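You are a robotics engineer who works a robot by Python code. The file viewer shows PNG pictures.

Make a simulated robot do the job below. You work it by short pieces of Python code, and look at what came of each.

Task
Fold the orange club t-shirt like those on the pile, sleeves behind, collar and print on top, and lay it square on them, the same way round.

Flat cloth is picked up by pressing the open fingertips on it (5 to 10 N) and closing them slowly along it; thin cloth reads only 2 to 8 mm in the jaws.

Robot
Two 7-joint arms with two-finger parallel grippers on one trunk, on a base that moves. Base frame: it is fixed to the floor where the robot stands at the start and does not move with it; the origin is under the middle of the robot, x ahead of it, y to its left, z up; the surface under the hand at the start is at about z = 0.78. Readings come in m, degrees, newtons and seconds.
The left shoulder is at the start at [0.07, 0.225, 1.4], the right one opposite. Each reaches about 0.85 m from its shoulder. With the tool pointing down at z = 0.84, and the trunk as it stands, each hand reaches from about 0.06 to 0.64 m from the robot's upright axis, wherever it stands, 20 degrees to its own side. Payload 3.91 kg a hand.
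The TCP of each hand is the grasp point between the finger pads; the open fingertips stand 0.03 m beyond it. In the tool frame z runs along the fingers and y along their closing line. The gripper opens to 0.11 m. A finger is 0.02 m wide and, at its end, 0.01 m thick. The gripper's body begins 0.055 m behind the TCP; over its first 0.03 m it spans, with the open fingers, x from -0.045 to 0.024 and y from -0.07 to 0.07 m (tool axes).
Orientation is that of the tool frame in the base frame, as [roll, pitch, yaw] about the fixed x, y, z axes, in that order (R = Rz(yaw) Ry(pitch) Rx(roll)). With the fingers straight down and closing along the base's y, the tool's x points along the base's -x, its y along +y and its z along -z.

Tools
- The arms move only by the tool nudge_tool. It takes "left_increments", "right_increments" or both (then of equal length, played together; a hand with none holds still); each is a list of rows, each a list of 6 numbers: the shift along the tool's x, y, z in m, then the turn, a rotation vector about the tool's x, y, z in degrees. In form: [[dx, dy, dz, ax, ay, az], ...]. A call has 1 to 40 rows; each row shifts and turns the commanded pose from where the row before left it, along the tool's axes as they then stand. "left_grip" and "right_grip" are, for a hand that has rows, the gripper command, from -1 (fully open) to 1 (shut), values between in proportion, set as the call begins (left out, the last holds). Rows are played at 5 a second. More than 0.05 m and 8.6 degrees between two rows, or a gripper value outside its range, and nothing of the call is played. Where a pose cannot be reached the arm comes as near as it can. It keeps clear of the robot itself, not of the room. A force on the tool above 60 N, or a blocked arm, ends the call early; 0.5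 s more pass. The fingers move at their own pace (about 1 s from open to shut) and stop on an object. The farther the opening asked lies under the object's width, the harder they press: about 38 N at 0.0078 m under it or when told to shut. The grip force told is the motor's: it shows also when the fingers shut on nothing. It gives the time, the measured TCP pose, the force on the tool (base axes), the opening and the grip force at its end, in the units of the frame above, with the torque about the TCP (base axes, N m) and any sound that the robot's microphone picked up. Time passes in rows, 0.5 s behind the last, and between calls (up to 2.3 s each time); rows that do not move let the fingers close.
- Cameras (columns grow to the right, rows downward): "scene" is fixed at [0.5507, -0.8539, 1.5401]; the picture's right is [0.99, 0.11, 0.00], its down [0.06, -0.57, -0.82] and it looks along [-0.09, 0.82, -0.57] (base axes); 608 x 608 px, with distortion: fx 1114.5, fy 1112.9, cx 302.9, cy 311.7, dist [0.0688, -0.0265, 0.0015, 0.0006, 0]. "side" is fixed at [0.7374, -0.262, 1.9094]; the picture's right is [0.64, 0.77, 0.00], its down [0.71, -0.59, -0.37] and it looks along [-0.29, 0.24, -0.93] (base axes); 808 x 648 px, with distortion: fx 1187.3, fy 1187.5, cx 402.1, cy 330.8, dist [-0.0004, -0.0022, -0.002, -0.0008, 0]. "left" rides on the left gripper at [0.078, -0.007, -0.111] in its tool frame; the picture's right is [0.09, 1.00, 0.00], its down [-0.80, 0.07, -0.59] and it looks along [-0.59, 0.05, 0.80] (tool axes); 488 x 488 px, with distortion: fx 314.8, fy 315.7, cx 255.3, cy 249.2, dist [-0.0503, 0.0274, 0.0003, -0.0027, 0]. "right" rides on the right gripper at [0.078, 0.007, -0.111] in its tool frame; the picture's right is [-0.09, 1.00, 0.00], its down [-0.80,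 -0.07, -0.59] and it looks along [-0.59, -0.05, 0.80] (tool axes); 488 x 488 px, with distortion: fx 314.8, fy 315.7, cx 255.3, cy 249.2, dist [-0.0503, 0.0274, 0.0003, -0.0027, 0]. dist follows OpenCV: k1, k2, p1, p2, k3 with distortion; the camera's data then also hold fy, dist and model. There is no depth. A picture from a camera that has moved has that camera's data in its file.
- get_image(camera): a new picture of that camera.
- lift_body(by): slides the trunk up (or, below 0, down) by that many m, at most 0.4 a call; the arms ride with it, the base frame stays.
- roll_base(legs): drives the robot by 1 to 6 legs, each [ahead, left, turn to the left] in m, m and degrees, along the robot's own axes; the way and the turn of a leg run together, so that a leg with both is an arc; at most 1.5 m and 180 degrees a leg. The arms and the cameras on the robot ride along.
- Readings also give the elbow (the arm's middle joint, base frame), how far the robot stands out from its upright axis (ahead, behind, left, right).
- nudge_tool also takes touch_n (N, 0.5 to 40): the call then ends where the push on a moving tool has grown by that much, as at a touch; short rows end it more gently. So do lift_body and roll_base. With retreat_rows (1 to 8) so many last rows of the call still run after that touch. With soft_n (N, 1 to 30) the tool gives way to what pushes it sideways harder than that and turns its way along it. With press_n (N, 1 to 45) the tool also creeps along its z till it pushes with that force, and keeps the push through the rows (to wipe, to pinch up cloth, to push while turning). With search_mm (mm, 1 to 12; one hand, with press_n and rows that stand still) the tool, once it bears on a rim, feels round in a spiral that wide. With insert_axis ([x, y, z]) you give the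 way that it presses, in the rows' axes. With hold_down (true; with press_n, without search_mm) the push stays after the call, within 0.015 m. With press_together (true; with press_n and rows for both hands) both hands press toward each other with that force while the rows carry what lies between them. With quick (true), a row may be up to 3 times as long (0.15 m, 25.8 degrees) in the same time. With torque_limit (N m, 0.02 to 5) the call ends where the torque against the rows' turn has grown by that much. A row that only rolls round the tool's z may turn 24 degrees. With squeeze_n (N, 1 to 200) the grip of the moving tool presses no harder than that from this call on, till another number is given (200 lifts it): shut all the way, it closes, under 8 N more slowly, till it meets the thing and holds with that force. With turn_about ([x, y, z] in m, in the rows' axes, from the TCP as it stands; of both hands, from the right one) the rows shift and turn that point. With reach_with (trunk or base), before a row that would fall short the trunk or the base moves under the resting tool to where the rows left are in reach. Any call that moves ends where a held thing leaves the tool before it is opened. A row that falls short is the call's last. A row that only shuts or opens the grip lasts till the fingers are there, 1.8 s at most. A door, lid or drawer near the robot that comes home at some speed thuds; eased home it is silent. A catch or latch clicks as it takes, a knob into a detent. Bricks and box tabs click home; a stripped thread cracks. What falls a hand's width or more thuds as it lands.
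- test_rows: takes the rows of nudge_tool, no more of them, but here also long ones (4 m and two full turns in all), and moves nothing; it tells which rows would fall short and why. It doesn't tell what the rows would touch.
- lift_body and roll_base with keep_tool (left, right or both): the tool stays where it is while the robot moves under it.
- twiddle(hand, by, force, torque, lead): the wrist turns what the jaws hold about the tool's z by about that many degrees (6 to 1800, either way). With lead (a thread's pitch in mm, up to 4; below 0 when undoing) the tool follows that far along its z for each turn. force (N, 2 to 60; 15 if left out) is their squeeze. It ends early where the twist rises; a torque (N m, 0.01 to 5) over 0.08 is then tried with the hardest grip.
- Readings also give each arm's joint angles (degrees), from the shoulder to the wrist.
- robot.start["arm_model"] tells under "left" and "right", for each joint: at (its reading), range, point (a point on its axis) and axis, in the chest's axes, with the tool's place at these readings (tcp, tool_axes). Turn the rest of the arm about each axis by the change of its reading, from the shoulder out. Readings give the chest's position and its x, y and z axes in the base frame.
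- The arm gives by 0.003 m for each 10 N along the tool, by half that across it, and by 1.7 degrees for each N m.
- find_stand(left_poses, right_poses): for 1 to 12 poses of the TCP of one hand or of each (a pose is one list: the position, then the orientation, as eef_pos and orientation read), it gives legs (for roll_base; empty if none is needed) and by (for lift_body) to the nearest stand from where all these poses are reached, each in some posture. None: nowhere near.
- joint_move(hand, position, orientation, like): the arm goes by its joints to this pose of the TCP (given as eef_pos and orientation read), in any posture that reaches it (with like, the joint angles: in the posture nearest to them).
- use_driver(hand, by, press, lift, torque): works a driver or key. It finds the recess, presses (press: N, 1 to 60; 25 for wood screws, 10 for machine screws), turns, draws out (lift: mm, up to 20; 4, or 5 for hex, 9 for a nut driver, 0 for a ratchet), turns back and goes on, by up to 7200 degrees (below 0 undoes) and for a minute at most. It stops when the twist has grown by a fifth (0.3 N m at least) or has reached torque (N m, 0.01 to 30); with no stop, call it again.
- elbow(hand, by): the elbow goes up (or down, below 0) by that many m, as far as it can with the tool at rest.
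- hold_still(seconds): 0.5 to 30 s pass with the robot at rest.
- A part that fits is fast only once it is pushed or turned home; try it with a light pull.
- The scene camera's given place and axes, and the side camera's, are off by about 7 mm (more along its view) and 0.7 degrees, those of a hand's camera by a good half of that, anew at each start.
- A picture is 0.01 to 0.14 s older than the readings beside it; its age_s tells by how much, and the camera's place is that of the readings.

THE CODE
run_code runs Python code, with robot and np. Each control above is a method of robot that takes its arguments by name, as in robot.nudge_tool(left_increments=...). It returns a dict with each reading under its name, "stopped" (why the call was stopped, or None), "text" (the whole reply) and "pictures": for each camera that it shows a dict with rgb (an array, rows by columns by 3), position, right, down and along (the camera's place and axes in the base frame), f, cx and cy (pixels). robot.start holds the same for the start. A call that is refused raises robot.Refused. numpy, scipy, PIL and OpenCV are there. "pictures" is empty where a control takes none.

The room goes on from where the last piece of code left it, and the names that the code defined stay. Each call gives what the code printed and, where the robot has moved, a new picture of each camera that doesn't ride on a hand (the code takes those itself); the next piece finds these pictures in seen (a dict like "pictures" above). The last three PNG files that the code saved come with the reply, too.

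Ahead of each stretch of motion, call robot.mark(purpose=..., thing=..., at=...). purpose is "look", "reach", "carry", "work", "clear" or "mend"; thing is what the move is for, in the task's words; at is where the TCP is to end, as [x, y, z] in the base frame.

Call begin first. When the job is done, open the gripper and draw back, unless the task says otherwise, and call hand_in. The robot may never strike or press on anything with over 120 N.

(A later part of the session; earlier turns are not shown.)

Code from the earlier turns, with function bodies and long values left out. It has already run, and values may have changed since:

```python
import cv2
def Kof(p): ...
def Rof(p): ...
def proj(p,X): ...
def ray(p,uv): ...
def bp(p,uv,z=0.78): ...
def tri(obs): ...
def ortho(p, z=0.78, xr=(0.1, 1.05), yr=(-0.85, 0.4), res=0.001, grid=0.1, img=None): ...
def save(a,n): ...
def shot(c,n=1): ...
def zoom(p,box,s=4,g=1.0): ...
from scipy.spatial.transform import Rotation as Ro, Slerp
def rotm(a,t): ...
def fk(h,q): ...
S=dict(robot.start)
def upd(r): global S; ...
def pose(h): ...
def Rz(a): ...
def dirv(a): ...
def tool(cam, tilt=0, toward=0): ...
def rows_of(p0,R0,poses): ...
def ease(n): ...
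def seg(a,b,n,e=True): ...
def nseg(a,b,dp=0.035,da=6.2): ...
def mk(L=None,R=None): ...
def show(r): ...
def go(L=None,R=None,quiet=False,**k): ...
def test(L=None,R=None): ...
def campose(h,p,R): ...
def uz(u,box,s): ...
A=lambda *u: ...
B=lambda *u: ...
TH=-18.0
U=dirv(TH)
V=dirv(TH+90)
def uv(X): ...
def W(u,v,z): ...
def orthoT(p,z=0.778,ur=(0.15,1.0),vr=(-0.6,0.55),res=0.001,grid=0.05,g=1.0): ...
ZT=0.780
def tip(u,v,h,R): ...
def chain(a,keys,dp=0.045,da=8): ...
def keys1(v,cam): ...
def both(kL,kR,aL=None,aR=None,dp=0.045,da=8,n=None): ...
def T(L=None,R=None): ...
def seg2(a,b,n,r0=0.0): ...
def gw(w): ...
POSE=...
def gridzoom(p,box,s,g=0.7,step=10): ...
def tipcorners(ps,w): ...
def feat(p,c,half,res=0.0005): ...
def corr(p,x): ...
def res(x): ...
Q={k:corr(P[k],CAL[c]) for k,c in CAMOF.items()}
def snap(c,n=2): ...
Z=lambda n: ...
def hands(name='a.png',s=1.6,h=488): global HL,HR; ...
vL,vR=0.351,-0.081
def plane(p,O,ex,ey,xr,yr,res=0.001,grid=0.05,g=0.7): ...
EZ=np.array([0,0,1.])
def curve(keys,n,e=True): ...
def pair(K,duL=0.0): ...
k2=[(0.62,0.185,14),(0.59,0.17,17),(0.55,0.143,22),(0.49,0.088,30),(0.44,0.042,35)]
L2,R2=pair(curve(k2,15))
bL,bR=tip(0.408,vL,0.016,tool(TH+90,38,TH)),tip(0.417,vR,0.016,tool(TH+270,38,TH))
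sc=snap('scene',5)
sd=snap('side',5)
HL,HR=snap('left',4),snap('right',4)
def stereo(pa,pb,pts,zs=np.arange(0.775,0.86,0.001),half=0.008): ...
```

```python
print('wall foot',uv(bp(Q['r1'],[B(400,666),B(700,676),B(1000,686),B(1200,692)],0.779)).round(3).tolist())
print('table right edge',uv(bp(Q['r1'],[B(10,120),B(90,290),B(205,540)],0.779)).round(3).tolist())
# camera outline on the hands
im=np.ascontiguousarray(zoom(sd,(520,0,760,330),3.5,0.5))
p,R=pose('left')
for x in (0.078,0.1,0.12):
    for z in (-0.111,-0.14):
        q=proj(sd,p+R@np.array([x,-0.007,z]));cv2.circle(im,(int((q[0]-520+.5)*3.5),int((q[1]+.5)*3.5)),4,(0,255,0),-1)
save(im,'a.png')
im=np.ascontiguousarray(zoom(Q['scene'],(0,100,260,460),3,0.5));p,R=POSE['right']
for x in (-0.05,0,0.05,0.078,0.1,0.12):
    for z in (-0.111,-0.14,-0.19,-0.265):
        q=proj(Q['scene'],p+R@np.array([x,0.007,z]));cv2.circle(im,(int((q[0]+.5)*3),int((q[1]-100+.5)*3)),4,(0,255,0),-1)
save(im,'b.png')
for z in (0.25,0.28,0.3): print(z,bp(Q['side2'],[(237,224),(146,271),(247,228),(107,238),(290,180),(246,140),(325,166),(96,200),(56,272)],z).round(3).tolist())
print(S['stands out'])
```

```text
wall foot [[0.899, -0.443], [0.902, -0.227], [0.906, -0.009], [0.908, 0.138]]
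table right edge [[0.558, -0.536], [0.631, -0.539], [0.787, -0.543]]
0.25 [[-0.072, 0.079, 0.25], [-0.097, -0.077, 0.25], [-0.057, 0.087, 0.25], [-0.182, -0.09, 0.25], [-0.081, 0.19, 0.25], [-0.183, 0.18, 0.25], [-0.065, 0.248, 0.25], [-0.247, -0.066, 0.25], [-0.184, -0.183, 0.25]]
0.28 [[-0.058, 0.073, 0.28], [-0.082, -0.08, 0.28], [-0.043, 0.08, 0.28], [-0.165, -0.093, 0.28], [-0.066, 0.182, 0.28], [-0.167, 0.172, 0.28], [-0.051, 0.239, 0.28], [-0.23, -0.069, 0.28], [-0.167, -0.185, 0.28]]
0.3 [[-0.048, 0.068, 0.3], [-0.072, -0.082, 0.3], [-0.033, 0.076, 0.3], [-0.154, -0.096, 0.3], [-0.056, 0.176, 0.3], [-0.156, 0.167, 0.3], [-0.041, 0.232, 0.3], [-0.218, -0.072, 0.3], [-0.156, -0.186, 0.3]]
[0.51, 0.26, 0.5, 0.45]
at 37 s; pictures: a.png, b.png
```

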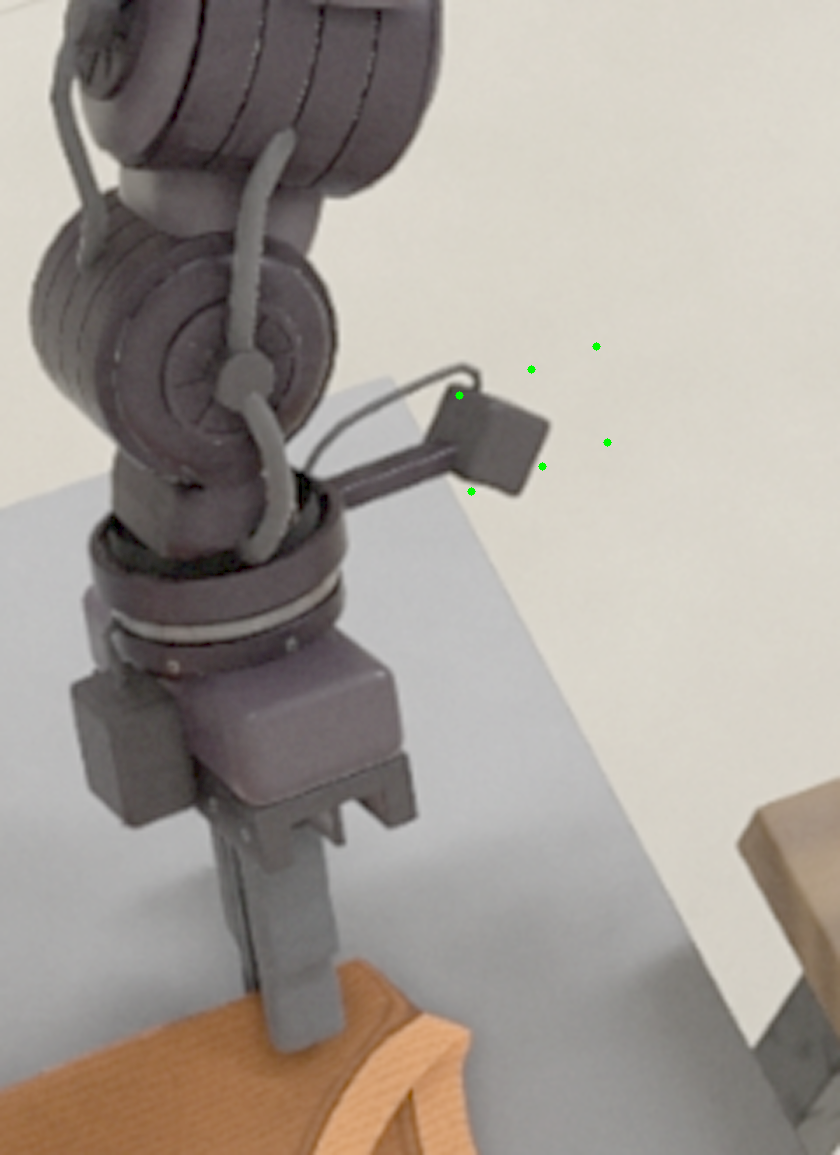

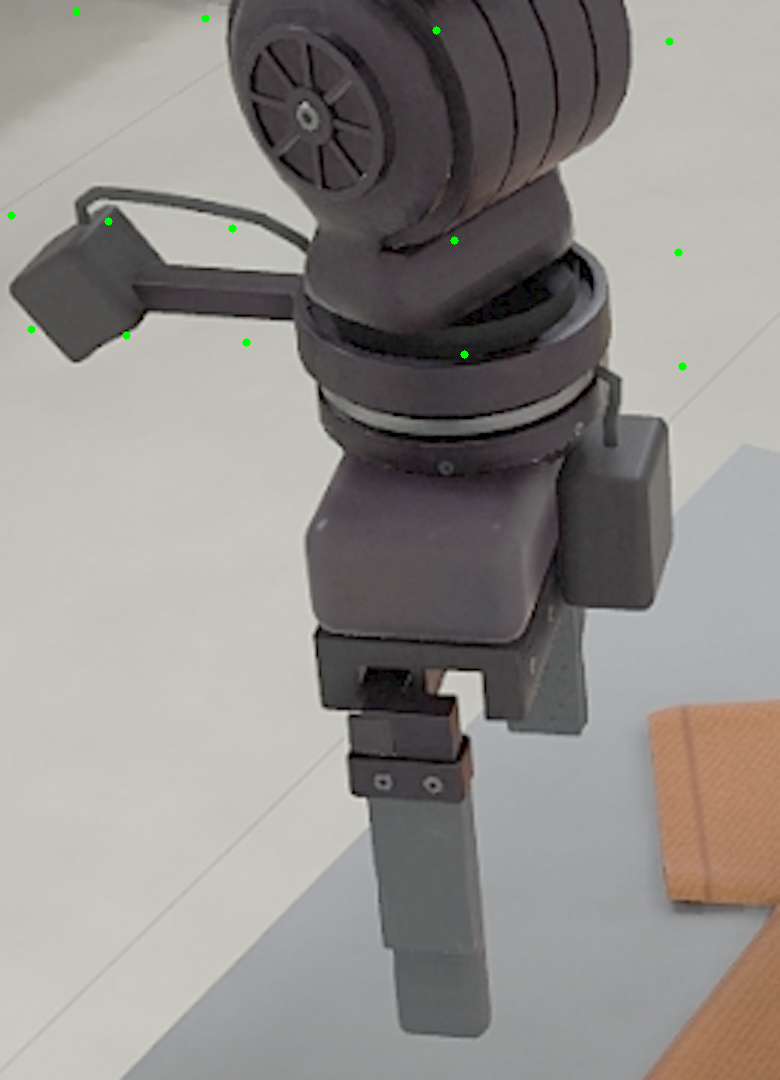

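```python
def bar(u,v,h,phi,s=0.137,tL=0,tR=0,psi=0):
    # phi: compass of the line right tip -> left tip; tL,tR: tops leaned outward; psi: fingers leaned toward phi+90
    c=W(u,v,ZT+h);d=dirv(phi);Rp=Ro.from_rotvec(np.cross([0,0,-1.],dirv(phi+90))*np.radians(psi)).as_matrix()
    RL=Rp@tool(phi,tL,phi+180);RR=Rp@tool(phi+180,tR,phi)
    return (c+d*s/2-RL[:,2]*0.03,RL),(c-d*s/2-RR[:,2]*0.03,RR)
def lin(a,b,n): return [tuple(np.array(a)+(np.array(b)-np.array(a))*t) for t in np.arange(1,n+1)/n]
def inbase(ps,ub,vb,hd,dz=0):
    o=W(ub,vb,dz);Rb=Rz(hd);return (Rb.T@(ps[0]-o),Rb.T@ps[1])
def trial(pre,seqs,verbose=True):
    # pre: lists of poses for L and R; seqs: [(stand, [bar params...])...]; the arms ride along between stands
    rl=rows_of(*pose('left'),pre[0]);rr=rows_of(*pose('right'),pre[1])
    cur=[pre[0][-1],pre[1][-1]];lab=['pre']*len(rl)
    for name,st,ks in seqs:
        ps=[bar(*k) for k in ks]
        for i,rows in enumerate((rl,rr)):
            q=[inbase(p[i],*st) for p in ps];rows+=rows_of(*cur[i],q);cur[i]=q[-1]
        lab+=[name]*len(ks)
    try: r=robot.test_rows(left_increments=rl,right_increments=rr)
    except robot.Refused as e: return 'REFUSED '+str(e)
    import re
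    if 'every row' in r['text']: return 'OK'
    out=''
    for h in('left','right'):
        t=r.get(h+' hand would fall short')
        if t:
            rows=[int(x) for x in re.findall(r'\d+',t.split('(')[0])]
            out+=f" {h}: {rows[0]}..{rows[-1]}({len(rows)}) {lab[rows[0]-1]} {t.split('(')[1].split(';')[0][-45:]} {t.split(';')[1]}"
    return out or r['text']
ST0=(0,0,0,0)
def pre_for(k):
    bL,bR=bar(*k);aL,aR=pose('left'),pose('right')
    uL=(aL[0]-aL[1][:,2]*0.06,aL[1]);uR=(aR[0]-aR[1][:,2]*0.06,aR[1])
    return [uL]+seg(uL,bL,5,False),[uR]+seg(uR,bR,5,False)
for nm,ph0,ph1 in(('CCW',-17,155),('CW',163,-25)):
  for t in (0,5,10):
    k0=(0.492,0.143,0.06,ph0,0.137,t,t,0);k1=(0.492,0.143,0.0,ph0,0.137,t,t,0);k2=(0.47,0.1,0.31,ph0,0.137,t,t,0);k3=(0.47,0.1,0.31,ph1,0.137,t,t,0)
    print(nm,t,trial(pre_for(k0),[('down',ST0,[k1]),('lift',ST0,lin(k1,k2,4)),('turn',ST0,lin(k2,k3,12))]))
```

```text
CCW 0  left: 6..22(8) pre row 6: the arm would meet the robot's body  short by 0.01 m and 3.0 degrees right: 11..23(13) lift row 11: joint 6 at its end   short by 0.068 m and 0.0 degrees
CCW 5  left: 6..23(7) pre row 6: joint 3 at its end   short by 0.037 m and 12.0 degrees right: 11..23(13) lift row 11: joint 6 at its end   short by 0.05 m and 0.0 degrees
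CCW 10  left: 6..23(9) pre row 6: joint 3 at its end   short by 0.05 m and 16.0 degrees right: 10..23(14) lift row 10: the arm would meet the other arm  short by 0.047 m and 0.0 degrees
CW 0  left: 22..22(1) turn row 22: the arm would meet the other arm  short by 0.015 m and 12.0 degrees right: 7..23(3) down row 7: the arm is stretched  short by 0.015 m and 0.0 degrees
CW 5  left: 11..12(2) lift row 11: the arm would meet the other arm  short by 0.039 m and 0.0 degrees right: 7..23(14) down row 7: the arm is stretched  short by 0.039 m and 0.0 degrees
CW 10  left: 22..23(2) turn row 22: the arm would meet the robot's body  short by 0.003 m and 2.0 degrees right: 6..23(5) pre row 6: joint 3 at its end   short by 0.019 m and 6.0 degrees
at 37 s; pictures: scene, side
```

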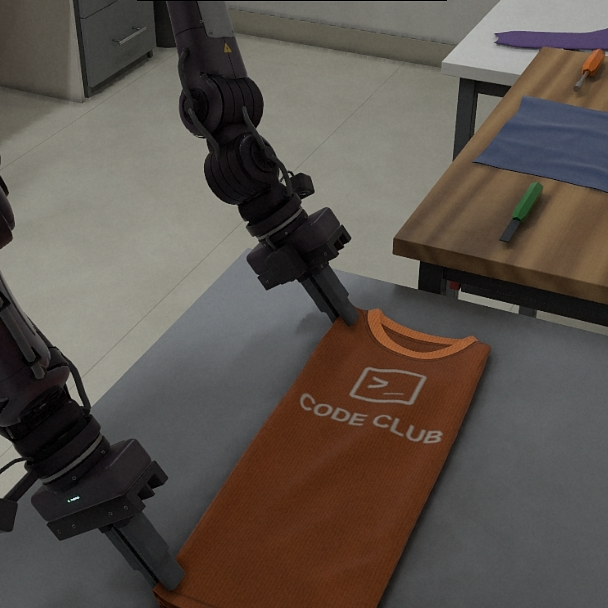

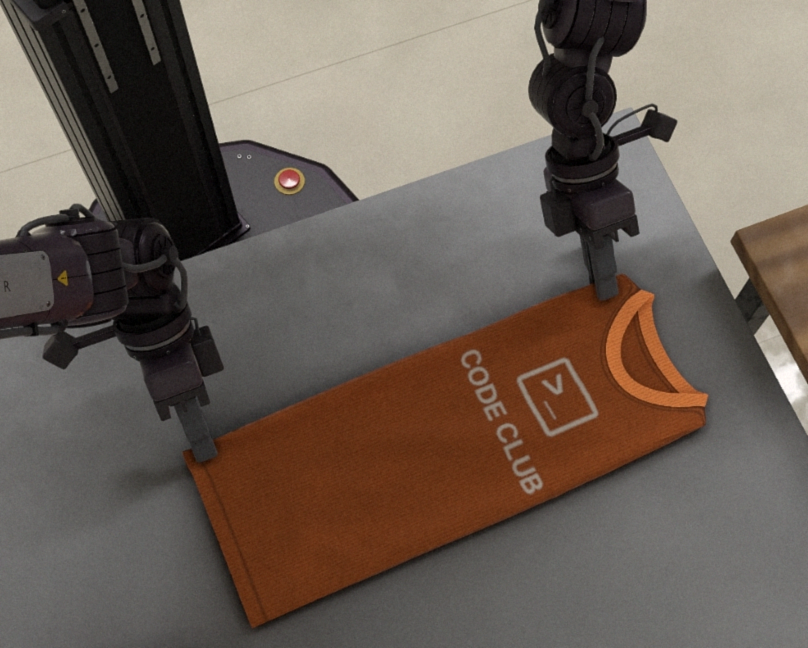

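```python
import itertools,time
PA=np.array([0.122,0.993]);PE=np.array([0.696,-0.168])
def pk(back,h,psi,tL=0,tR=0,phi=-25): c=PE-back*PA;return (c[0],c[1],h,phi,0.137,tL,tR,psi)
def relocate(k,sa,sb):
    # bar params after riding along from stand sa to stand sb
    p=W(k[0],k[1],0)-W(sa[0],sa[1],0);p=Rz(sb[2]-sa[2])@p+W(sb[0],sb[1],0);q=uv(p)
    return (q[0],q[1],k[2]+sb[3]-sa[3],k[3]+sb[2]-sa[2])+tuple(k[4:])
def plan(sp,sq,tL=0,tR=0,psi0=-15,mid=(0.50,0.10,0.32,80)):
    k0=(0.492,0.143,0.06,163,0.137,0,0,0);k1=(0.492,0.143,0.0,163,0.137,0,0,0);k2=(0.492,0.143,0.27,150,0.137,0,0,0)
    k3=mid+(0.137,0,0,0);k4=relocate(k3,sp,sq)
    k5=pk(0.28,0.30,psi0,tL,tR);k6=pk(0,0.075,-35,tL,tR)
    aL,aR=pose('left'),pose('right');bL,bR=[inbase(p,*sp) for p in bar(*k0)]
    uL=(aL[0]-aL[1][:,2]*0.06,aL[1]);uR=(aR[0]-aR[1][:,2]*0.06,aR[1])
    pre=([uL]+seg(uL,bL,5,False),[uR]+seg(uR,bR,5,False))
    return trial(pre,[('down',sp,[k1]),('lift',sp,lin(k1,k2,4)),('turn1',sp,lin(k2,k3,5)),('turn2',sq,lin(k4,k5,8)),('lay',sq,lin(k5,k6,6))])
t0=time.time()
for sp in [(0,0,0,-0.1),(0.08,0.03,0,0)]:
  for sq in [(0.15,-0.2,-30,-0.1),(0.15,-0.1,-40,-0.1),(0.10,-0.2,-30,-0.1),(0.15,-0.2,-18,-0.1)]:
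    print(sp,sq,plan(sp,sq))
print(time.time()-t0)
```

```text
(0, 0, 0, -0.1) (0.15, -0.2, -30, -0.1)  left: 24..24(1) turn2 row 24: the arm would meet the other arm  short by 0.017 m and 8.0 degrees right: 24..30(4) turn2 row 24: the arm would meet the other arm  short by 0.006 m and 9.0 degrees
(0, 0, 0, -0.1) (0.15, -0.1, -40, -0.1)  left: 24..24(1) turn2 row 24: joint 2, 3 at its end   short by 0.005 m and 1.0 degrees right: 28..30(3) lay row 28: the arm would meet the robot's body  short by 0.041 m and 3.0 degrees
(0, 0, 0, -0.1) (0.1, -0.2, -30, -0.1)  left: 23..24(2) turn2 row 23: the arm would meet the other arm  short by 0.018 m and 7.0 degrees right: 23..30(5) turn2 row 23: the arm would meet the other arm  short by 0.009 m and 9.0 degrees
(0, 0, 0, -0.1) (0.15, -0.2, -18, -0.1)  left: 21..25(5) turn2 row 21: the arm would meet the robot's body  short by 0.007 m and 2.0 degrees right: 24..30(4) turn2 row 24: the arm would meet the other arm  short by 0.008 m and 9.0 degrees
(0.08, 0.03, 0, 0) (0.15, -0.2, -30, -0.1)  left: 24..24(1) turn2 row 24: the arm would meet the other arm  short by 0.022 m and 8.0 degrees right: 24..30(4) turn2 row 24: the arm would meet the other arm  short by 0.015 m and 8.0 degrees
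(0.08, 0.03, 0, 0) (0.15, -0.1, -40, -0.1)  left: 24..24(1) turn2 row 24: the arm would meet the robot's body  short by 0.016 m and 4.0 degrees right: 24..30(5) turn2 row 24: the arm would meet the other arm  short by 0.022 m and 8.0 degrees
(0.08, 0.03, 0, 0) (0.1, -0.2, -30, -0.1)  left: 24..24(1) turn2 row 24: the arm would meet the robot's body  short by 0.025 m and 8.0 degrees right: 23..30(5) turn2 row 23: the arm would meet the other arm  short by 0.016 m and 7.0 degrees
(0.08, 0.03, 0, 0) (0.15, -0.2, -18, -0.1)  left: 22..25(4) turn2 row 22: the arm would meet the robot's body  short by 0.019 m and 5.0 degrees right: 23..30(4) turn2 row 23: the arm would meet the other arm  short by 0.015 m and 10.0 degrees
11.739102363586426
at 37 s; pictures: scene, side
```

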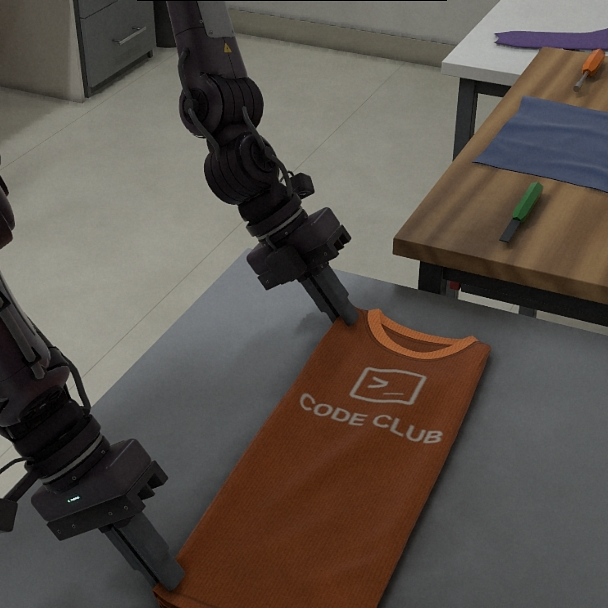

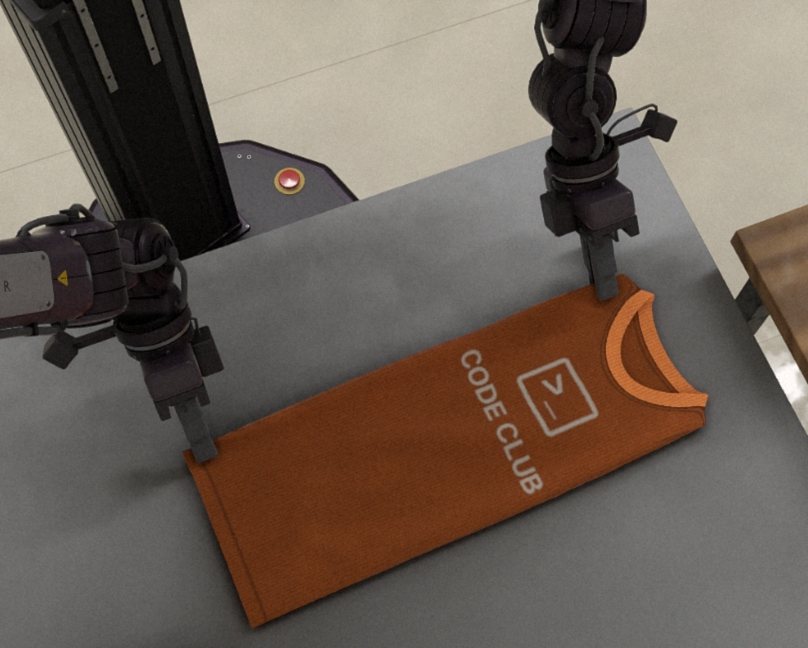

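```python
def plan(sp,sq,tL=0,tR=0,psi0=-15,psi1=-30,back=0.26,mid=(0.50,0.10,0.32,80)):
    k0=(0.492,0.143,0.06,163,0.137,0,0,0);k1=(0.492,0.143,0.0,163,0.137,0,0,0);k2=(0.492,0.143,0.27,150,0.137,0,0,0)
    k3=mid+(0.137,0,0,0);k4=relocate(k3,sp,sq)
    k5=pk(back,0.30,psi0,tL,tR);k6=pk(0,0.075,psi1,tL,tR)
    aL,aR=pose('left'),pose('right');bL,bR=[inbase(p,*sp) for p in bar(*k0)]
    uL=(aL[0]-aL[1][:,2]*0.06,aL[1]);uR=(aR[0]-aR[1][:,2]*0.06,aR[1])
    pre=([uL]+seg(uL,bL,5,False),[uR]+seg(uR,bR,5,False))
    return trial(pre,[('down',sp,[k1]),('lift',sp,lin(k1,k2,4)),('turn1',sp,lin(k2,k3,5)),('turn2',sq,lin(k4,k5,8)),('lay',sq,lin(k5,k6,6))])
sp=(0,0,0,-0.1)
for sq in [(0.15,-0.2,-30,-0.1),(0.15,-0.15,-40,-0.1),(0.15,-0.2,-45,-0.1),(0.10,-0.15,-45,-0.1),(0.15,-0.05,-50,-0.1)]:
  for tL,tR in [(0,10),(0,20),(-8,20)]:
    for psi0,psi1 in [(-10,-15),(-20,-30)]:
      print(sq,tL,tR,psi0,psi1,plan(sp,sq,tL,tR,psi0,psi1).replace('the arm would meet','').replace('short by',''))
```

```text
(0.15, -0.2, -30, -0.1) 0 10 -10 -15  right: 29..30(2) lay row 29:  the robot's body   0.006 m and 0.0 degrees
(0.15, -0.2, -30, -0.1) 0 10 -20 -30  right: 28..30(3) lay row 28:  the robot's body   0.039 m and 1.0 degrees
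(0.15, -0.2, -30, -0.1) 0 20 -10 -15  right: 26..30(5) lay row 26: joint 5, 7 at its end    0.048 m and 0.0 degrees
(0.15, -0.2, -30, -0.1) 0 20 -20 -30  right: 25..30(6) lay row 25: joint 5, 7 at its end    0.039 m and 1.0 degrees
(0.15, -0.2, -30, -0.1) -8 20 -10 -15  right: 26..30(5) lay row 26: joint 5, 7 at its end    0.048 m and 0.0 degrees
(0.15, -0.2, -30, -0.1) -8 20 -20 -30  right: 25..30(6) lay row 25: joint 5, 7 at its end    0.039 m and 1.0 degrees
(0.15, -0.15, -40, -0.1) 0 10 -10 -15  right: 29..30(2) lay row 29:  the robot's body   0.029 m and 0.0 degrees
(0.15, -0.15, -40, -0.1) 0 10 -20 -30  right: 28..30(3) lay row 28:  the robot's body   0.056 m and 2.0 degrees
(0.15, -0.15, -40, -0.1) 0 20 -10 -15  right: 29..30(2) lay row 29:  the robot's body   0.007 m and 0.0 degrees
(0.15, -0.15, -40, -0.1) 0 20 -20 -30  right: 28..30(3) lay row 28:  the robot's body   0.039 m and 1.0 degrees
(0.15, -0.15, -40, -0.1) -8 20 -10 -15  right: 29..30(2) lay row 29:  the robot's body   0.007 m and 0.0 degrees
(0.15, -0.15, -40, -0.1) -8 20 -20 -30  right: 28..30(3) lay row 28:  the robot's body   0.039 m and 1.0 degrees
(0.15, -0.2, -45, -0.1) 0 10 -10 -15  right: 28..30(3) lay row 28:  the robot's body   0.058 m and 0.0 degrees
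(0.15, -0.2, -45, -0.1) 0 10 -20 -30  right: 26..30(5) lay row 26:  the robot's body   0.029 m and 1.0 degrees
(0.15, -0.2, -45, -0.1) 0 20 -10 -15  right: 28..30(3) lay row 28:  the robot's body   0.037 m and 0.0 degrees
(0.15, -0.2, -45, -0.1) 0 20 -20 -30  right: 27..30(4) lay row 27:  the robot's body   0.058 m and 2.0 degrees
(0.15, -0.2, -45, -0.1) -8 20 -10 -15  right: 28..30(3) lay row 28:  the robot's body   0.037 m and 0.0 degrees
(0.15, -0.2, -45, -0.1) -8 20 -20 -30  right: 27..30(4) lay row 27:  the robot's body   0.058 m and 2.0 degrees
(0.1, -0.15, -45, -0.1) 0 10 -10 -15  right: 28..30(3) lay row 28:  the robot's body   0.048 m and 0.0 degrees
(0.1, -0.15, -45, -0.1) 0 10 -20 -30  right: 26..30(5) lay row 26:  the robot's body   0.008 m and 0.0 degrees
(0.1, -0.15, -45, -0.1) 0 20 -10 -15  right: 28..30(3) lay row 28:  the robot's body   0.01 m and 0.0 degrees
(0.1, -0.15, -45, -0.1) 0 20 -20 -30  right: 27..30(4) lay row 27:  the robot's body   0.028 m and 1.0 degrees
(0.1, -0.15, -45, -0.1) -8 20 -10 -15  right: 28..30(3) lay row 28:  the robot's body   0.01 m and 0.0 degrees
(0.1, -0.15, -45, -0.1) -8 20 -20 -30  right: 27..30(4) lay row 27:  the robot's body   0.028 m and 1.0 degrees
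(0.15, -0.05, -50, -0.1) 0 10 -10 -15  left: 24..24(1) turn2 row 24: joint 3 at its end    0.016 m and 5.0 degrees right: 29..30(2) lay row 29:  the robot's body   0.008 m and 0.0 degrees
(0.15, -0.05, -50, -0.1) 0 10 -20 -30  right: 28..30(3) lay row 28:  the robot's body   0.029 m and 1.0 degrees
(0.15, -0.05, -50, -0.1) 0 20 -10 -15  left: 24..24(1) turn2 row 24: joint 3 at its end    0.016 m and 5.0 degrees right: 30..30(1) lay row 30:  the robot's body   0.019 m and 0.0 degrees
(0.15, -0.05, -50, -0.1) 0 20 -20 -30  right: 29..30(2) lay row 29:  the robot's body   0.048 m and 2.0 degrees
(0.15, -0.05, -50, -0.1) -8 20 -10 -15  right: 30..30(1) lay row 30:  the robot's body   0.019 m and 0.0 degrees
(0.15, -0.05, -50, -0.1) -8 20 -20 -30  right: 29..30(2) lay row 29:  the robot's body   0.048 m and 2.0 degrees
at 37 s; pictures: scene, side
```

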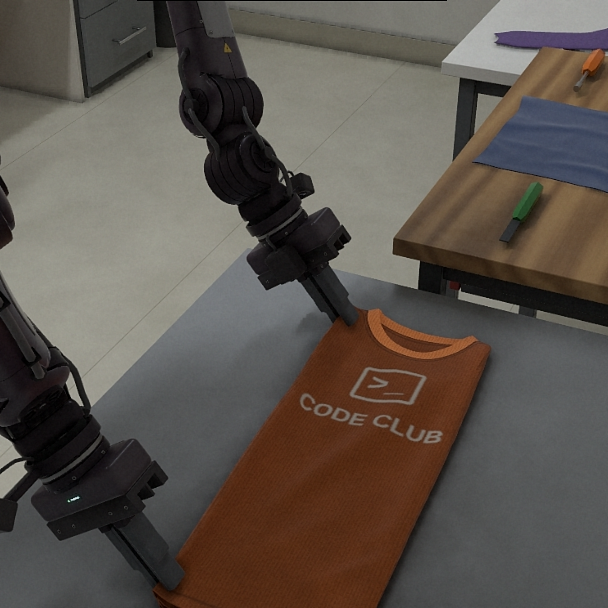

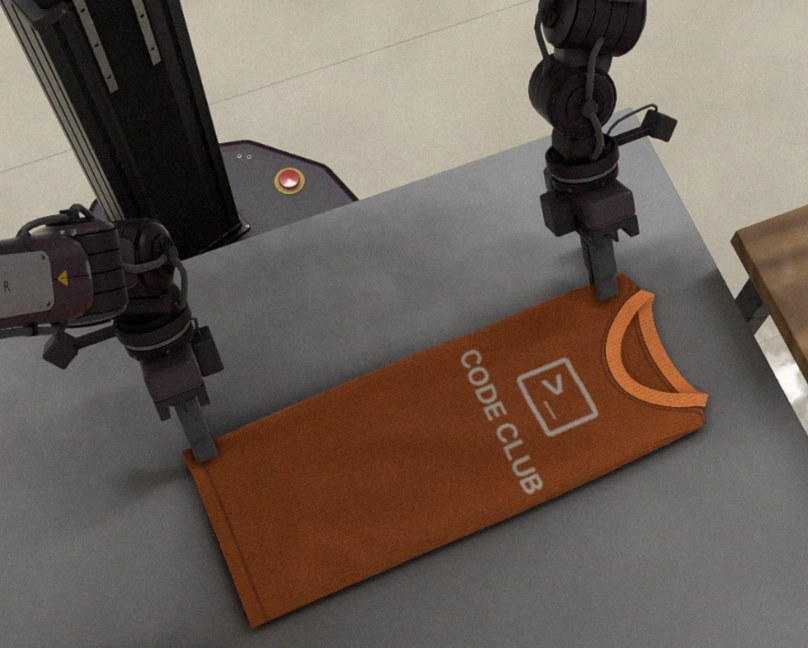

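```python
rng=np.random.default_rng(0);RES=[];t0=time.time()
while time.time()-t0<100:
    sq=(round(rng.uniform(0.08,0.17),2),round(rng.uniform(-0.2,-0.05),2),round(rng.uniform(-40,-18)),round(rng.choice([0,-0.05,-0.1,-0.15,-0.2]),2))
    tL=round(rng.uniform(-10,0));tR=round(rng.uniform(8,20))-0;psi0=round(rng.uniform(-20,0));psi1=round(rng.uniform(-30,-10))
    o=plan(sp,sq,tL,tR,psi0,psi1);RES.append((sq,tL,tR,psi0,psi1,o))
import re
def sc_(o): return 0 if o=='OK' else sum(int(x) for x in re.findall(r'\((\d+)\)',o))
for r_ in sorted(RES,key=lambda r:sc_(r[-1]))[:30]: print([float(x) for x in r_[0]],r_[1:5],r_[5].replace('the arm would meet','').replace('short by',''))
print(len(RES))
```

```text
[0.14, -0.14, -37.0, -0.1] (-5, 12, -10, -12)  right: 30..30(1) lay row 30:  the robot's body   0.035 m and 0.0 degrees
[0.13, -0.11, -36.0, -0.15] (-5, 14, -18, -10)  left: 24..24(1) turn2 row 24:  the robot's body   0.006 m and 2.0 degrees
[0.15, -0.19, -32.0, -0.15] (-6, 8, -16, -11)  right: 30..30(1) lay row 30:  the robot's body   0.055 m and 0.0 degrees
[0.13, -0.13, -34.0, -0.1] (-3, 16, -16, -11)  left: 24..24(1) turn2 row 24:  the robot's body   0.012 m and 4.0 degrees
[0.14, -0.16, -39.0, 0.0] (-2, 19, -8, -15)  right: 29..30(2) lay row 29:  the robot's body   0.018 m and 0.0 degrees
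[0.12, -0.17, -38.0, -0.15] (-7, 16, -16, -11)  right: 29..30(2) lay row 29:  the robot's body   0.028 m and 0.0 degrees
[0.16, -0.16, -37.0, 0.0] (-3, 10, -12, -12)  right: 29..30(2) lay row 29:  the robot's body   0.012 m and 0.0 degrees
[0.14, -0.13, -36.0, -0.05] (-7, 17, -11, -20)  left: 24..24(1) turn2 row 24:  the robot's body   0.008 m and 3.0 degrees right: 30..30(1) lay row 30:  the robot's body   0.056 m and 2.0 degrees
[0.16, -0.11, -39.0, 0.0] (-4, 18, -9, -14)  left: 24..24(1) turn2 row 24:  the robot's body   0.021 m and 7.0 degrees right: 30..30(1) lay row 30:  the robot's body   0.016 m and 0.0 degrees
[0.17, -0.15, -36.0, -0.15] (-6, 17, -11, -18)  right: 28..30(2) lay row 28: joint 5, 7 at its end    0.02 m and 1.0 degrees
[0.14, -0.18, -33.0, -0.05] (-3, 19, -13, -25)  right: 29..30(2) lay row 29:  the robot's body   0.047 m and 2.0 degrees
[0.13, -0.17, -33.0, -0.15] (-4, 10, -20, -21)  right: 29..30(2) lay row 29:  the robot's body   0.056 m and 0.0 degrees
[0.1, -0.18, -36.0, -0.15] (-6, 14, -16, -14)  right: 29..30(2) lay row 29:  the robot's body   0.056 m and 0.0 degrees
[0.16, -0.17, -26.0, 0.0] (-2, 17, -15, -12)  left: 23..25(3) turn2 row 23:  the robot's body   0.005 m and 2.0 degrees
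[0.16, -0.05, -40.0, 0.0] (0, 19, -17, -11)  left: 23..25(3) turn2 row 23:  the robot's body   0.015 m and 4.0 degrees
[0.17, -0.18, -30.0, -0.05] (-6, 11, -5, -17)  left: 23..24(2) turn2 row 23:  the robot's body   0.009 m and 4.0 degrees right: 30..30(1) lay row 30:  the robot's body   0.046 m and 2.0 degrees
[0.12, -0.14, -36.0, -0.2] (-1, 9, -20, -24)  right: 28..30(3) lay row 28:  the robot's body   0.018 m and 0.0 degrees
[0.13, -0.17, -37.0, -0.2] (-2, 11, -18, -19)  right: 28..30(3) lay row 28:  the robot's body   0.018 m and 0.0 degrees
[0.09, -0.15, -37.0, 0.0] (-5, 18, -15, -29)  left: 24..24(1) turn2 row 24: joint 3 at its end    0.006 m and 2.0 degrees right: 24..30(4) turn2 row 24:  the other arm   0.004 m and 1.0 degrees
[0.16, -0.19, -32.0, -0.15] (-6, 14, 0, -14)  left: 22..25(4) turn2 row 22:  the robot's body   0.014 m and 7.0 degrees right: 30..30(1) lay row 30:  the robot's body   0.029 m and 1.0 degrees
[0.16, -0.15, -29.0, -0.05] (-3, 10, -14, -15)  left: 23..25(3) turn2 row 23:  the robot's body   0.006 m and 2.0 degrees right: 25..30(2) lay row 25:  the other arm   0.051 m and 0.0 degrees
[0.14, -0.11, -32.0, -0.05] (0, 20, -6, -17)  left: 21..26(6) turn2 row 21:  the robot's body   0.02 m and 7.0 degrees
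[0.1, -0.12, -40.0, 0.0] (-3, 17, -7, -18)  left: 23..25(3) turn2 row 23: joint 3 at its end    0.03 m and 9.0 degrees right: 25..30(3) lay row 25:  the other arm   0.046 m and 2.0 degrees
[0.1, -0.14, -39.0, -0.15] (-9, 13, -3, -21)  left: 22..25(4) turn2 row 22:  the robot's body   0.016 m and 6.0 degrees right: 22..30(3) turn2 row 22:  the other arm   0.009 m and 6.0 degrees
[0.15, -0.19, -27.0, -0.15] (-8, 18, -10, -10)  left: 23..24(2) turn2 row 23:  the robot's body   0.013 m and 5.0 degrees right: 26..30(5) lay row 26: joint 5, 7 at its end    0.036 m and 0.0 degrees
[0.12, -0.07, -38.0, -0.2] (-2, 18, -14, -14)  left: 21..26(6) turn2 row 21:  the robot's body   0.006 m and 2.0 degrees right: 25..25(1) lay row 25:  the other arm   0.054 m and 0.0 degrees
[0.15, -0.07, -37.0, -0.05] (-2, 20, -3, -22)  left: 21..26(6) turn2 row 21:  the robot's body   0.031 m and 9.0 degrees right: 30..30(1) lay row 30:  the robot's body   0.005 m and 0.0 degrees
[0.14, -0.11, -33.0, -0.05] (-7, 15, -8, -18)  left: 21..26(6) turn2 row 21:  the robot's body   0.007 m and 2.0 degrees right: 30..30(1) lay row 30:  the robot's body   0.012 m and 0.0 degrees
[0.15, -0.11, -33.0, -0.15] (-5, 20, -4, -13)  left: 20..26(7) turn2 row 20:  the robot's body   0.005 m and 2.0 degrees
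[0.16, -0.15, -27.0, -0.15] (-7, 15, -13, -22)  left: 22..25(4) turn2 row 22:  the robot's body   0.013 m and 5.0 degrees right: 27..30(4) lay row 27: joint 5, 7 at its end    0.059 m and 2.0 degrees
75
at 37 s; pictures: scene, side
```

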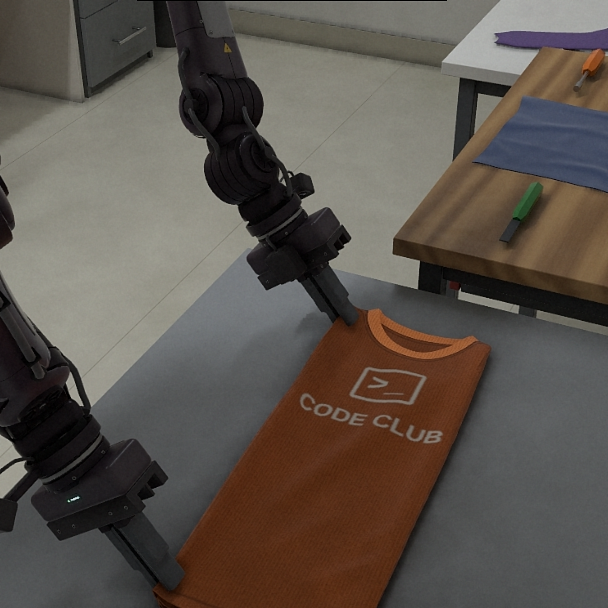

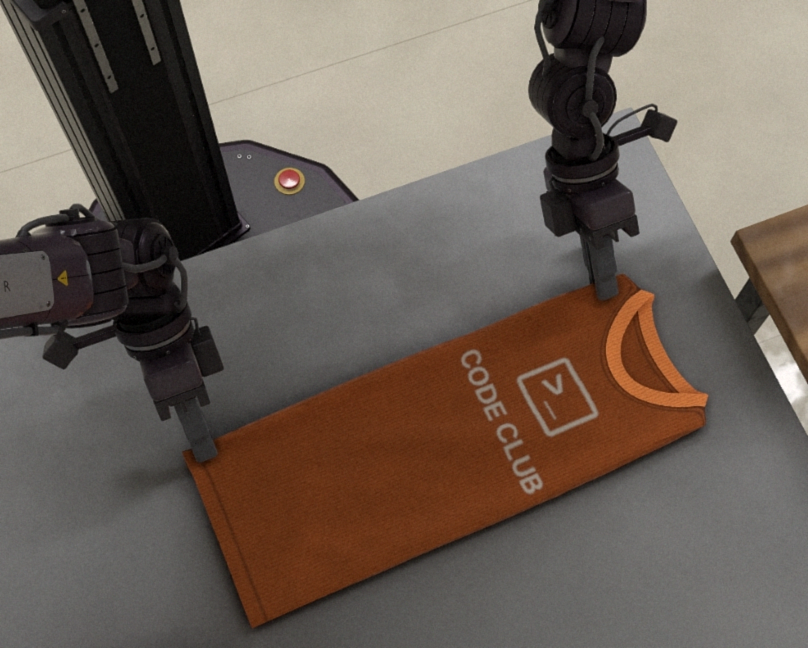

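```python
RES=[];t0=time.time()
while time.time()-t0<100:
    sq=(round(rng.uniform(0.10,0.17),2),round(rng.uniform(-0.14,0.0),2),round(rng.uniform(-44,-28)),round(rng.choice([0,-0.05,-0.1,-0.15]),2))
    tL=round(rng.uniform(-6,0));tR=round(rng.uniform(8,16))-0;psi0=round(rng.uniform(-38,-22));psi1=round(rng.uniform(-28,-12))
    o=plan(sp,sq,tL,tR,psi0,psi1);RES.append((sq,tL,tR,psi0,psi1,o))
for r_ in sorted(RES,key=lambda r:sc_(r[-1]))[:45]: print([float(x) for x in r_[0]],r_[1:5],r_[5].replace('the arm would meet','').replace('short by',''))
print(len(RES))
```

```text
[0.16, -0.06, -42.0, -0.05] (-4, 15, -30, -14) OK
[0.14, -0.03, -41.0, -0.15] (-4, 12, -30, -15) OK
[0.13, -0.02, -44.0, -0.05] (-2, 14, -33, -14) OK
[0.13, -0.1, -29.0, -0.05] (-2, 15, -33, -21) OK
[0.12, -0.06, -36.0, -0.1] (-6, 14, -36, -17) OK
[0.15, -0.07, -31.0, -0.15] (-5, 13, -35, -15) OK
[0.14, -0.06, -36.0, -0.15] (-2, 15, -30, -22) OK
[0.14, -0.07, -40.0, -0.1] (-3, 15, -34, -13) OK
[0.11, -0.03, -44.0, -0.15] (-5, 15, -32, -13) OK
[0.13, -0.04, -40.0, -0.1] (-2, 13, -31, -26)  right: 30..30(1) lay row 30:  the robot's body   0.057 m and 0.0 degrees
[0.12, -0.01, -44.0, -0.1] (-5, 14, -30, -21)  right: 30..30(1) lay row 30:  the robot's body   0.026 m and 1.0 degrees
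[0.12, -0.03, -42.0, 0.0] (-5, 14, -31, -14)  right: 30..30(1) lay row 30:  the robot's body   0.019 m and 1.0 degrees
[0.16, -0.13, -29.0, 0.0] (-5, 10, -28, -22)  right: 30..30(1) lay row 30:  the robot's body   0.052 m and 0.0 degrees
[0.15, -0.03, -43.0, -0.05] (-4, 11, -29, -18)  right: 30..30(1) lay row 30:  the robot's body   0.016 m and 1.0 degrees
[0.1, -0.11, -32.0, -0.15] (-6, 13, -35, -16)  right: 30..30(1) lay row 30:  the robot's body   0.016 m and 1.0 degrees
[0.13, -0.06, -39.0, -0.05] (-6, 14, -23, -16)  right: 30..30(1) lay row 30:  the robot's body   0.004 m and 0.0 degrees
[0.16, -0.03, -40.0, -0.1] (-2, 11, -24, -14)  left: 24..24(1) turn2 row 24:  the robot's body   0.018 m and 5.0 degrees
[0.14, -0.07, -30.0, -0.15] (-1, 12, -37, -21)  left: 24..24(1) turn2 row 24:  the robot's body   0.006 m and 2.0 degrees
[0.14, -0.09, -35.0, -0.1] (-3, 15, -37, -22)  right: 30..30(1) lay row 30:  the robot's body   0.037 m and 1.0 degrees
[0.12, -0.04, -35.0, -0.15] (-2, 12, -36, -23)  left: 24..24(1) turn2 row 24:  the robot's body   0.015 m and 4.0 degrees
[0.17, -0.03, -38.0, -0.05] (-3, 9, -24, -15)  left: 24..24(1) turn2 row 24:  the robot's body   0.031 m and 8.0 degrees
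[0.13, -0.07, -41.0, -0.05] (-5, 10, -23, -21)  right: 29..30(2) lay row 29:  the robot's body   0.025 m and 0.0 degrees
[0.15, -0.04, -41.0, 0.0] (-2, 11, -23, -16)  left: 24..24(1) turn2 row 24:  the robot's body   0.018 m and 5.0 degrees right: 30..30(1) lay row 30:  the robot's body   0.014 m and 0.0 degrees
[0.17, -0.13, -31.0, -0.05] (-5, 11, -32, -24)  right: 29..30(2) lay row 29:  the robot's body   0.009 m and 0.0 degrees
[0.17, -0.08, -31.0, -0.15] (-6, 14, -32, -20)  right: 28..29(2) lay row 28: joint 5, 7 at its end    0.01 m and 1.0 degrees
[0.11, -0.01, -41.0, -0.15] (-2, 15, -31, -15)  left: 24..25(2) turn2 row 24: joint 3 at its end    0.025 m and 6.0 degrees
[0.15, -0.06, -41.0, -0.15] (-2, 8, -36, -25)  right: 29..30(2) lay row 29:  the robot's body   0.055 m and 2.0 degrees
[0.13, -0.11, -37.0, -0.15] (0, 15, -28, -25)  right: 29..30(2) lay row 29:  the robot's body   0.046 m and 0.0 degrees
[0.14, -0.09, -37.0, -0.15] (-6, 11, -38, -20)  right: 29..30(2) lay row 29:  the robot's body   0.019 m and 1.0 degrees
[0.14, -0.13, -40.0, -0.1] (-1, 15, -32, -15)  right: 29..30(2) lay row 29:  the robot's body   0.056 m and 2.0 degrees
[0.14, -0.12, -38.0, -0.05] (-3, 11, -33, -15)  right: 29..30(2) lay row 29:  the robot's body   0.026 m and 1.0 degrees
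[0.11, -0.03, -40.0, -0.05] (-6, 13, -36, -27)  right: 29..30(2) lay row 29:  the robot's body   0.027 m and 1.0 degrees
[0.16, -0.08, -30.0, -0.05] (-5, 9, -35, -20)  left: 25..25(1) lay row 25:  the other arm   0.039 m and 1.0 degrees right: 24..24(1) turn2 row 24:  the other arm   0.003 m and 2.0 degrees
[0.1, -0.12, -31.0, -0.15] (0, 14, -28, -19)  left: 24..24(1) turn2 row 24:  the robot's body   0.015 m and 5.0 degrees right: 30..30(1) lay row 30:  the robot's body   0.041 m and 1.0 degrees
[0.13, -0.12, -43.0, -0.1] (-2, 15, -24, -20)  right: 28..30(3) lay row 28:  the robot's body   0.015 m and 0.0 degrees
[0.11, -0.11, -37.0, -0.05] (-2, 10, -26, -21)  right: 28..30(3) lay row 28:  the robot's body   0.007 m and 0.0 degrees
[0.11, -0.05, -40.0, -0.1] (-5, 14, -24, -26)  left: 24..24(1) turn2 row 24:  the robot's body   0.017 m and 5.0 degrees right: 29..30(2) lay row 29:  the robot's body   0.008 m and 0.0 degrees
[0.14, -0.08, -31.0, -0.05] (-3, 14, -29, -12)  left: 24..25(2) turn2 row 24:  the robot's body   0.022 m and 7.0 degrees right: 25..25(1) lay row 25:  the other arm   0.047 m and 2.0 degrees
[0.15, -0.02, -39.0, -0.15] (-5, 16, -23, -23)  left: 23..25(3) turn2 row 23:  the robot's body   0.031 m and 9.0 degrees
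[0.11, -0.12, -42.0, 0.0] (-4, 15, -24, -24)  right: 28..30(3) lay row 28:  the robot's body   0.048 m and 0.0 degrees
[0.17, -0.06, -29.0, -0.05] (-1, 14, -29, -25)  left: 23..25(3) turn2 row 23:  the robot's body   0.017 m and 5.0 degrees
[0.11, -0.09, -44.0, 0.0] (-1, 12, -31, -18)  right: 28..30(3) lay row 28:  the robot's body   0.052 m and 2.0 degrees
[0.16, -0.1, -40.0, -0.05] (-4, 9, -37, -19)  right: 28..30(3) lay row 28:  the robot's body   0.016 m and 1.0 degrees
[0.15, -0.06, -43.0, -0.15] (-3, 11, -36, -26)  right: 28..30(3) lay row 28:  the robot's body   0.018 m and 1.0 degrees
[0.15, -0.03, -38.0, -0.1] (-1, 11, -27, -12)  left: 24..25(2) turn2 row 24:  the robot's body   0.023 m and 6.0 degrees right: 25..25(1) lay row 25:  the other arm   0.033 m and 1.0 degrees
81
at 37 s; pictures: scene, side
```

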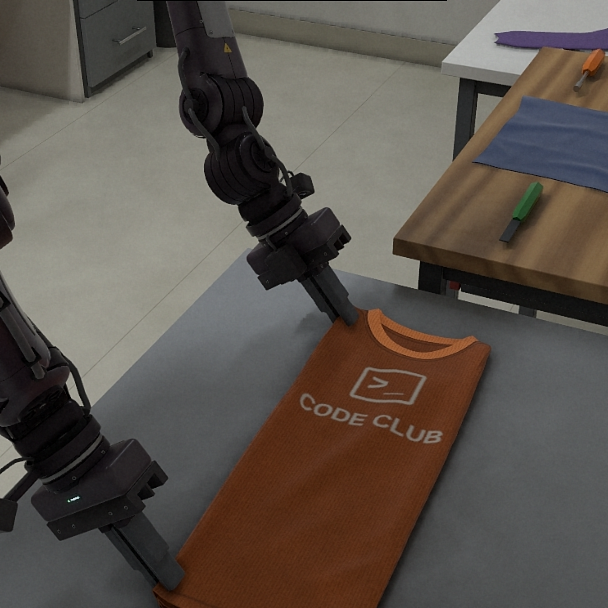

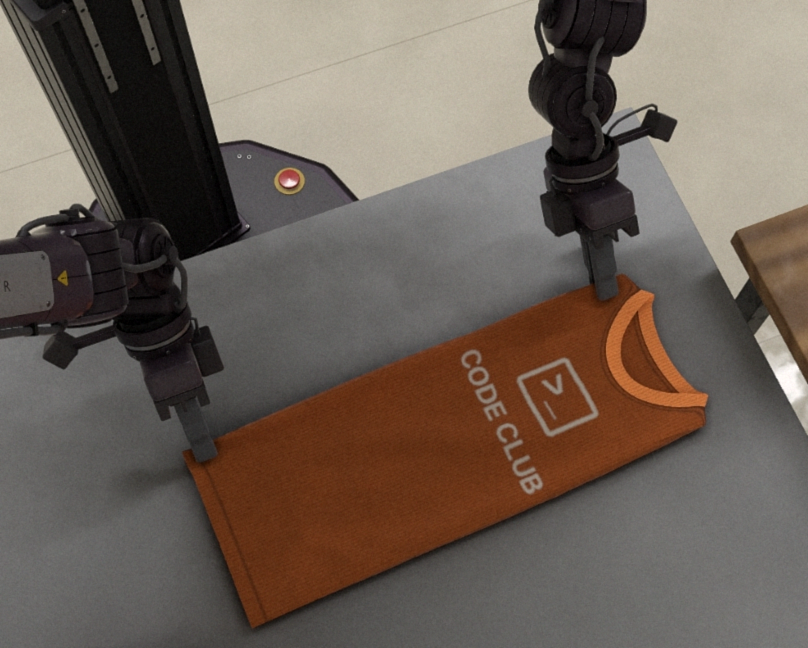

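```python
aL,aR=pose('left'),pose('right')
off=lambda a,du,dh:(a[0]+U*du+EZ*dh,a[1])
L=[aL,aL]+[off(aL,-0.006,0.005),off(aL,-0.017,0.016),off(aL,-0.028,0.033),off(aL,-0.034,0.055)]
R=[aR,aR]+[off(aR,-0.006,0.005),off(aR,-0.017,0.016),off(aR,-0.028,0.033),off(aR,-0.034,0.055)]
robot.mark(purpose='clear',thing='orange club t-shirt',at=L[-1][0].tolist())
go(L,R,left_grip=gw(0.02),right_grip=gw(0.02))
hands(h=340)
sd=snap('side',4)
save(orthoT(sd,0.79,(0.3,0.75),(-0.2,0.5),0.0006,g=0.7),'b.png')
```

```text
stopped: None
time: 40.0
left_eef_pos: [0.4466, 0.2243, 0.875]
left_orientation: [142.2, 0.0, 72.1]
left_contact_force: [2.0, 1.1, 3.5]
left_torque: [-0.1, 0.61, -0.11]
left_grip_width: 0.0202
left_gripper_force: 0.1
left_joint angles: [59.3, 56.6, -121.1, 99.9, 7.9, -29.7, -2.7]
left_elbow: [0.219, 0.466, 1.299]
right_eef_pos: [0.3214, -0.1896, 0.8746]
right_orientation: [-142.2, 0.1, -108.0]
right_contact_force: [-0.6, 1.3, 2.4]
right_torque: [-0.06, 0.22, -0.18]
right_grip_width: 0.0202
right_gripper_force: 0.1
right_joint angles: [65.2, 36.9, -140.7, 112.2, -2.7, -75.6, 56.0]
right_elbow: [0.288, -0.395, 1.281]
left joints allow a turn about the tool's z of: [180.0, -270.0]
right joints allow a turn about the tool's z of: [260.0, -290.0]
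robot x, y, heading: [-0.0002, 0.0006, -0.2]
chest position: [0.0042, 0.0007, 1.399]
at 40 s; pictures: scene, side, a.png, b.png
```

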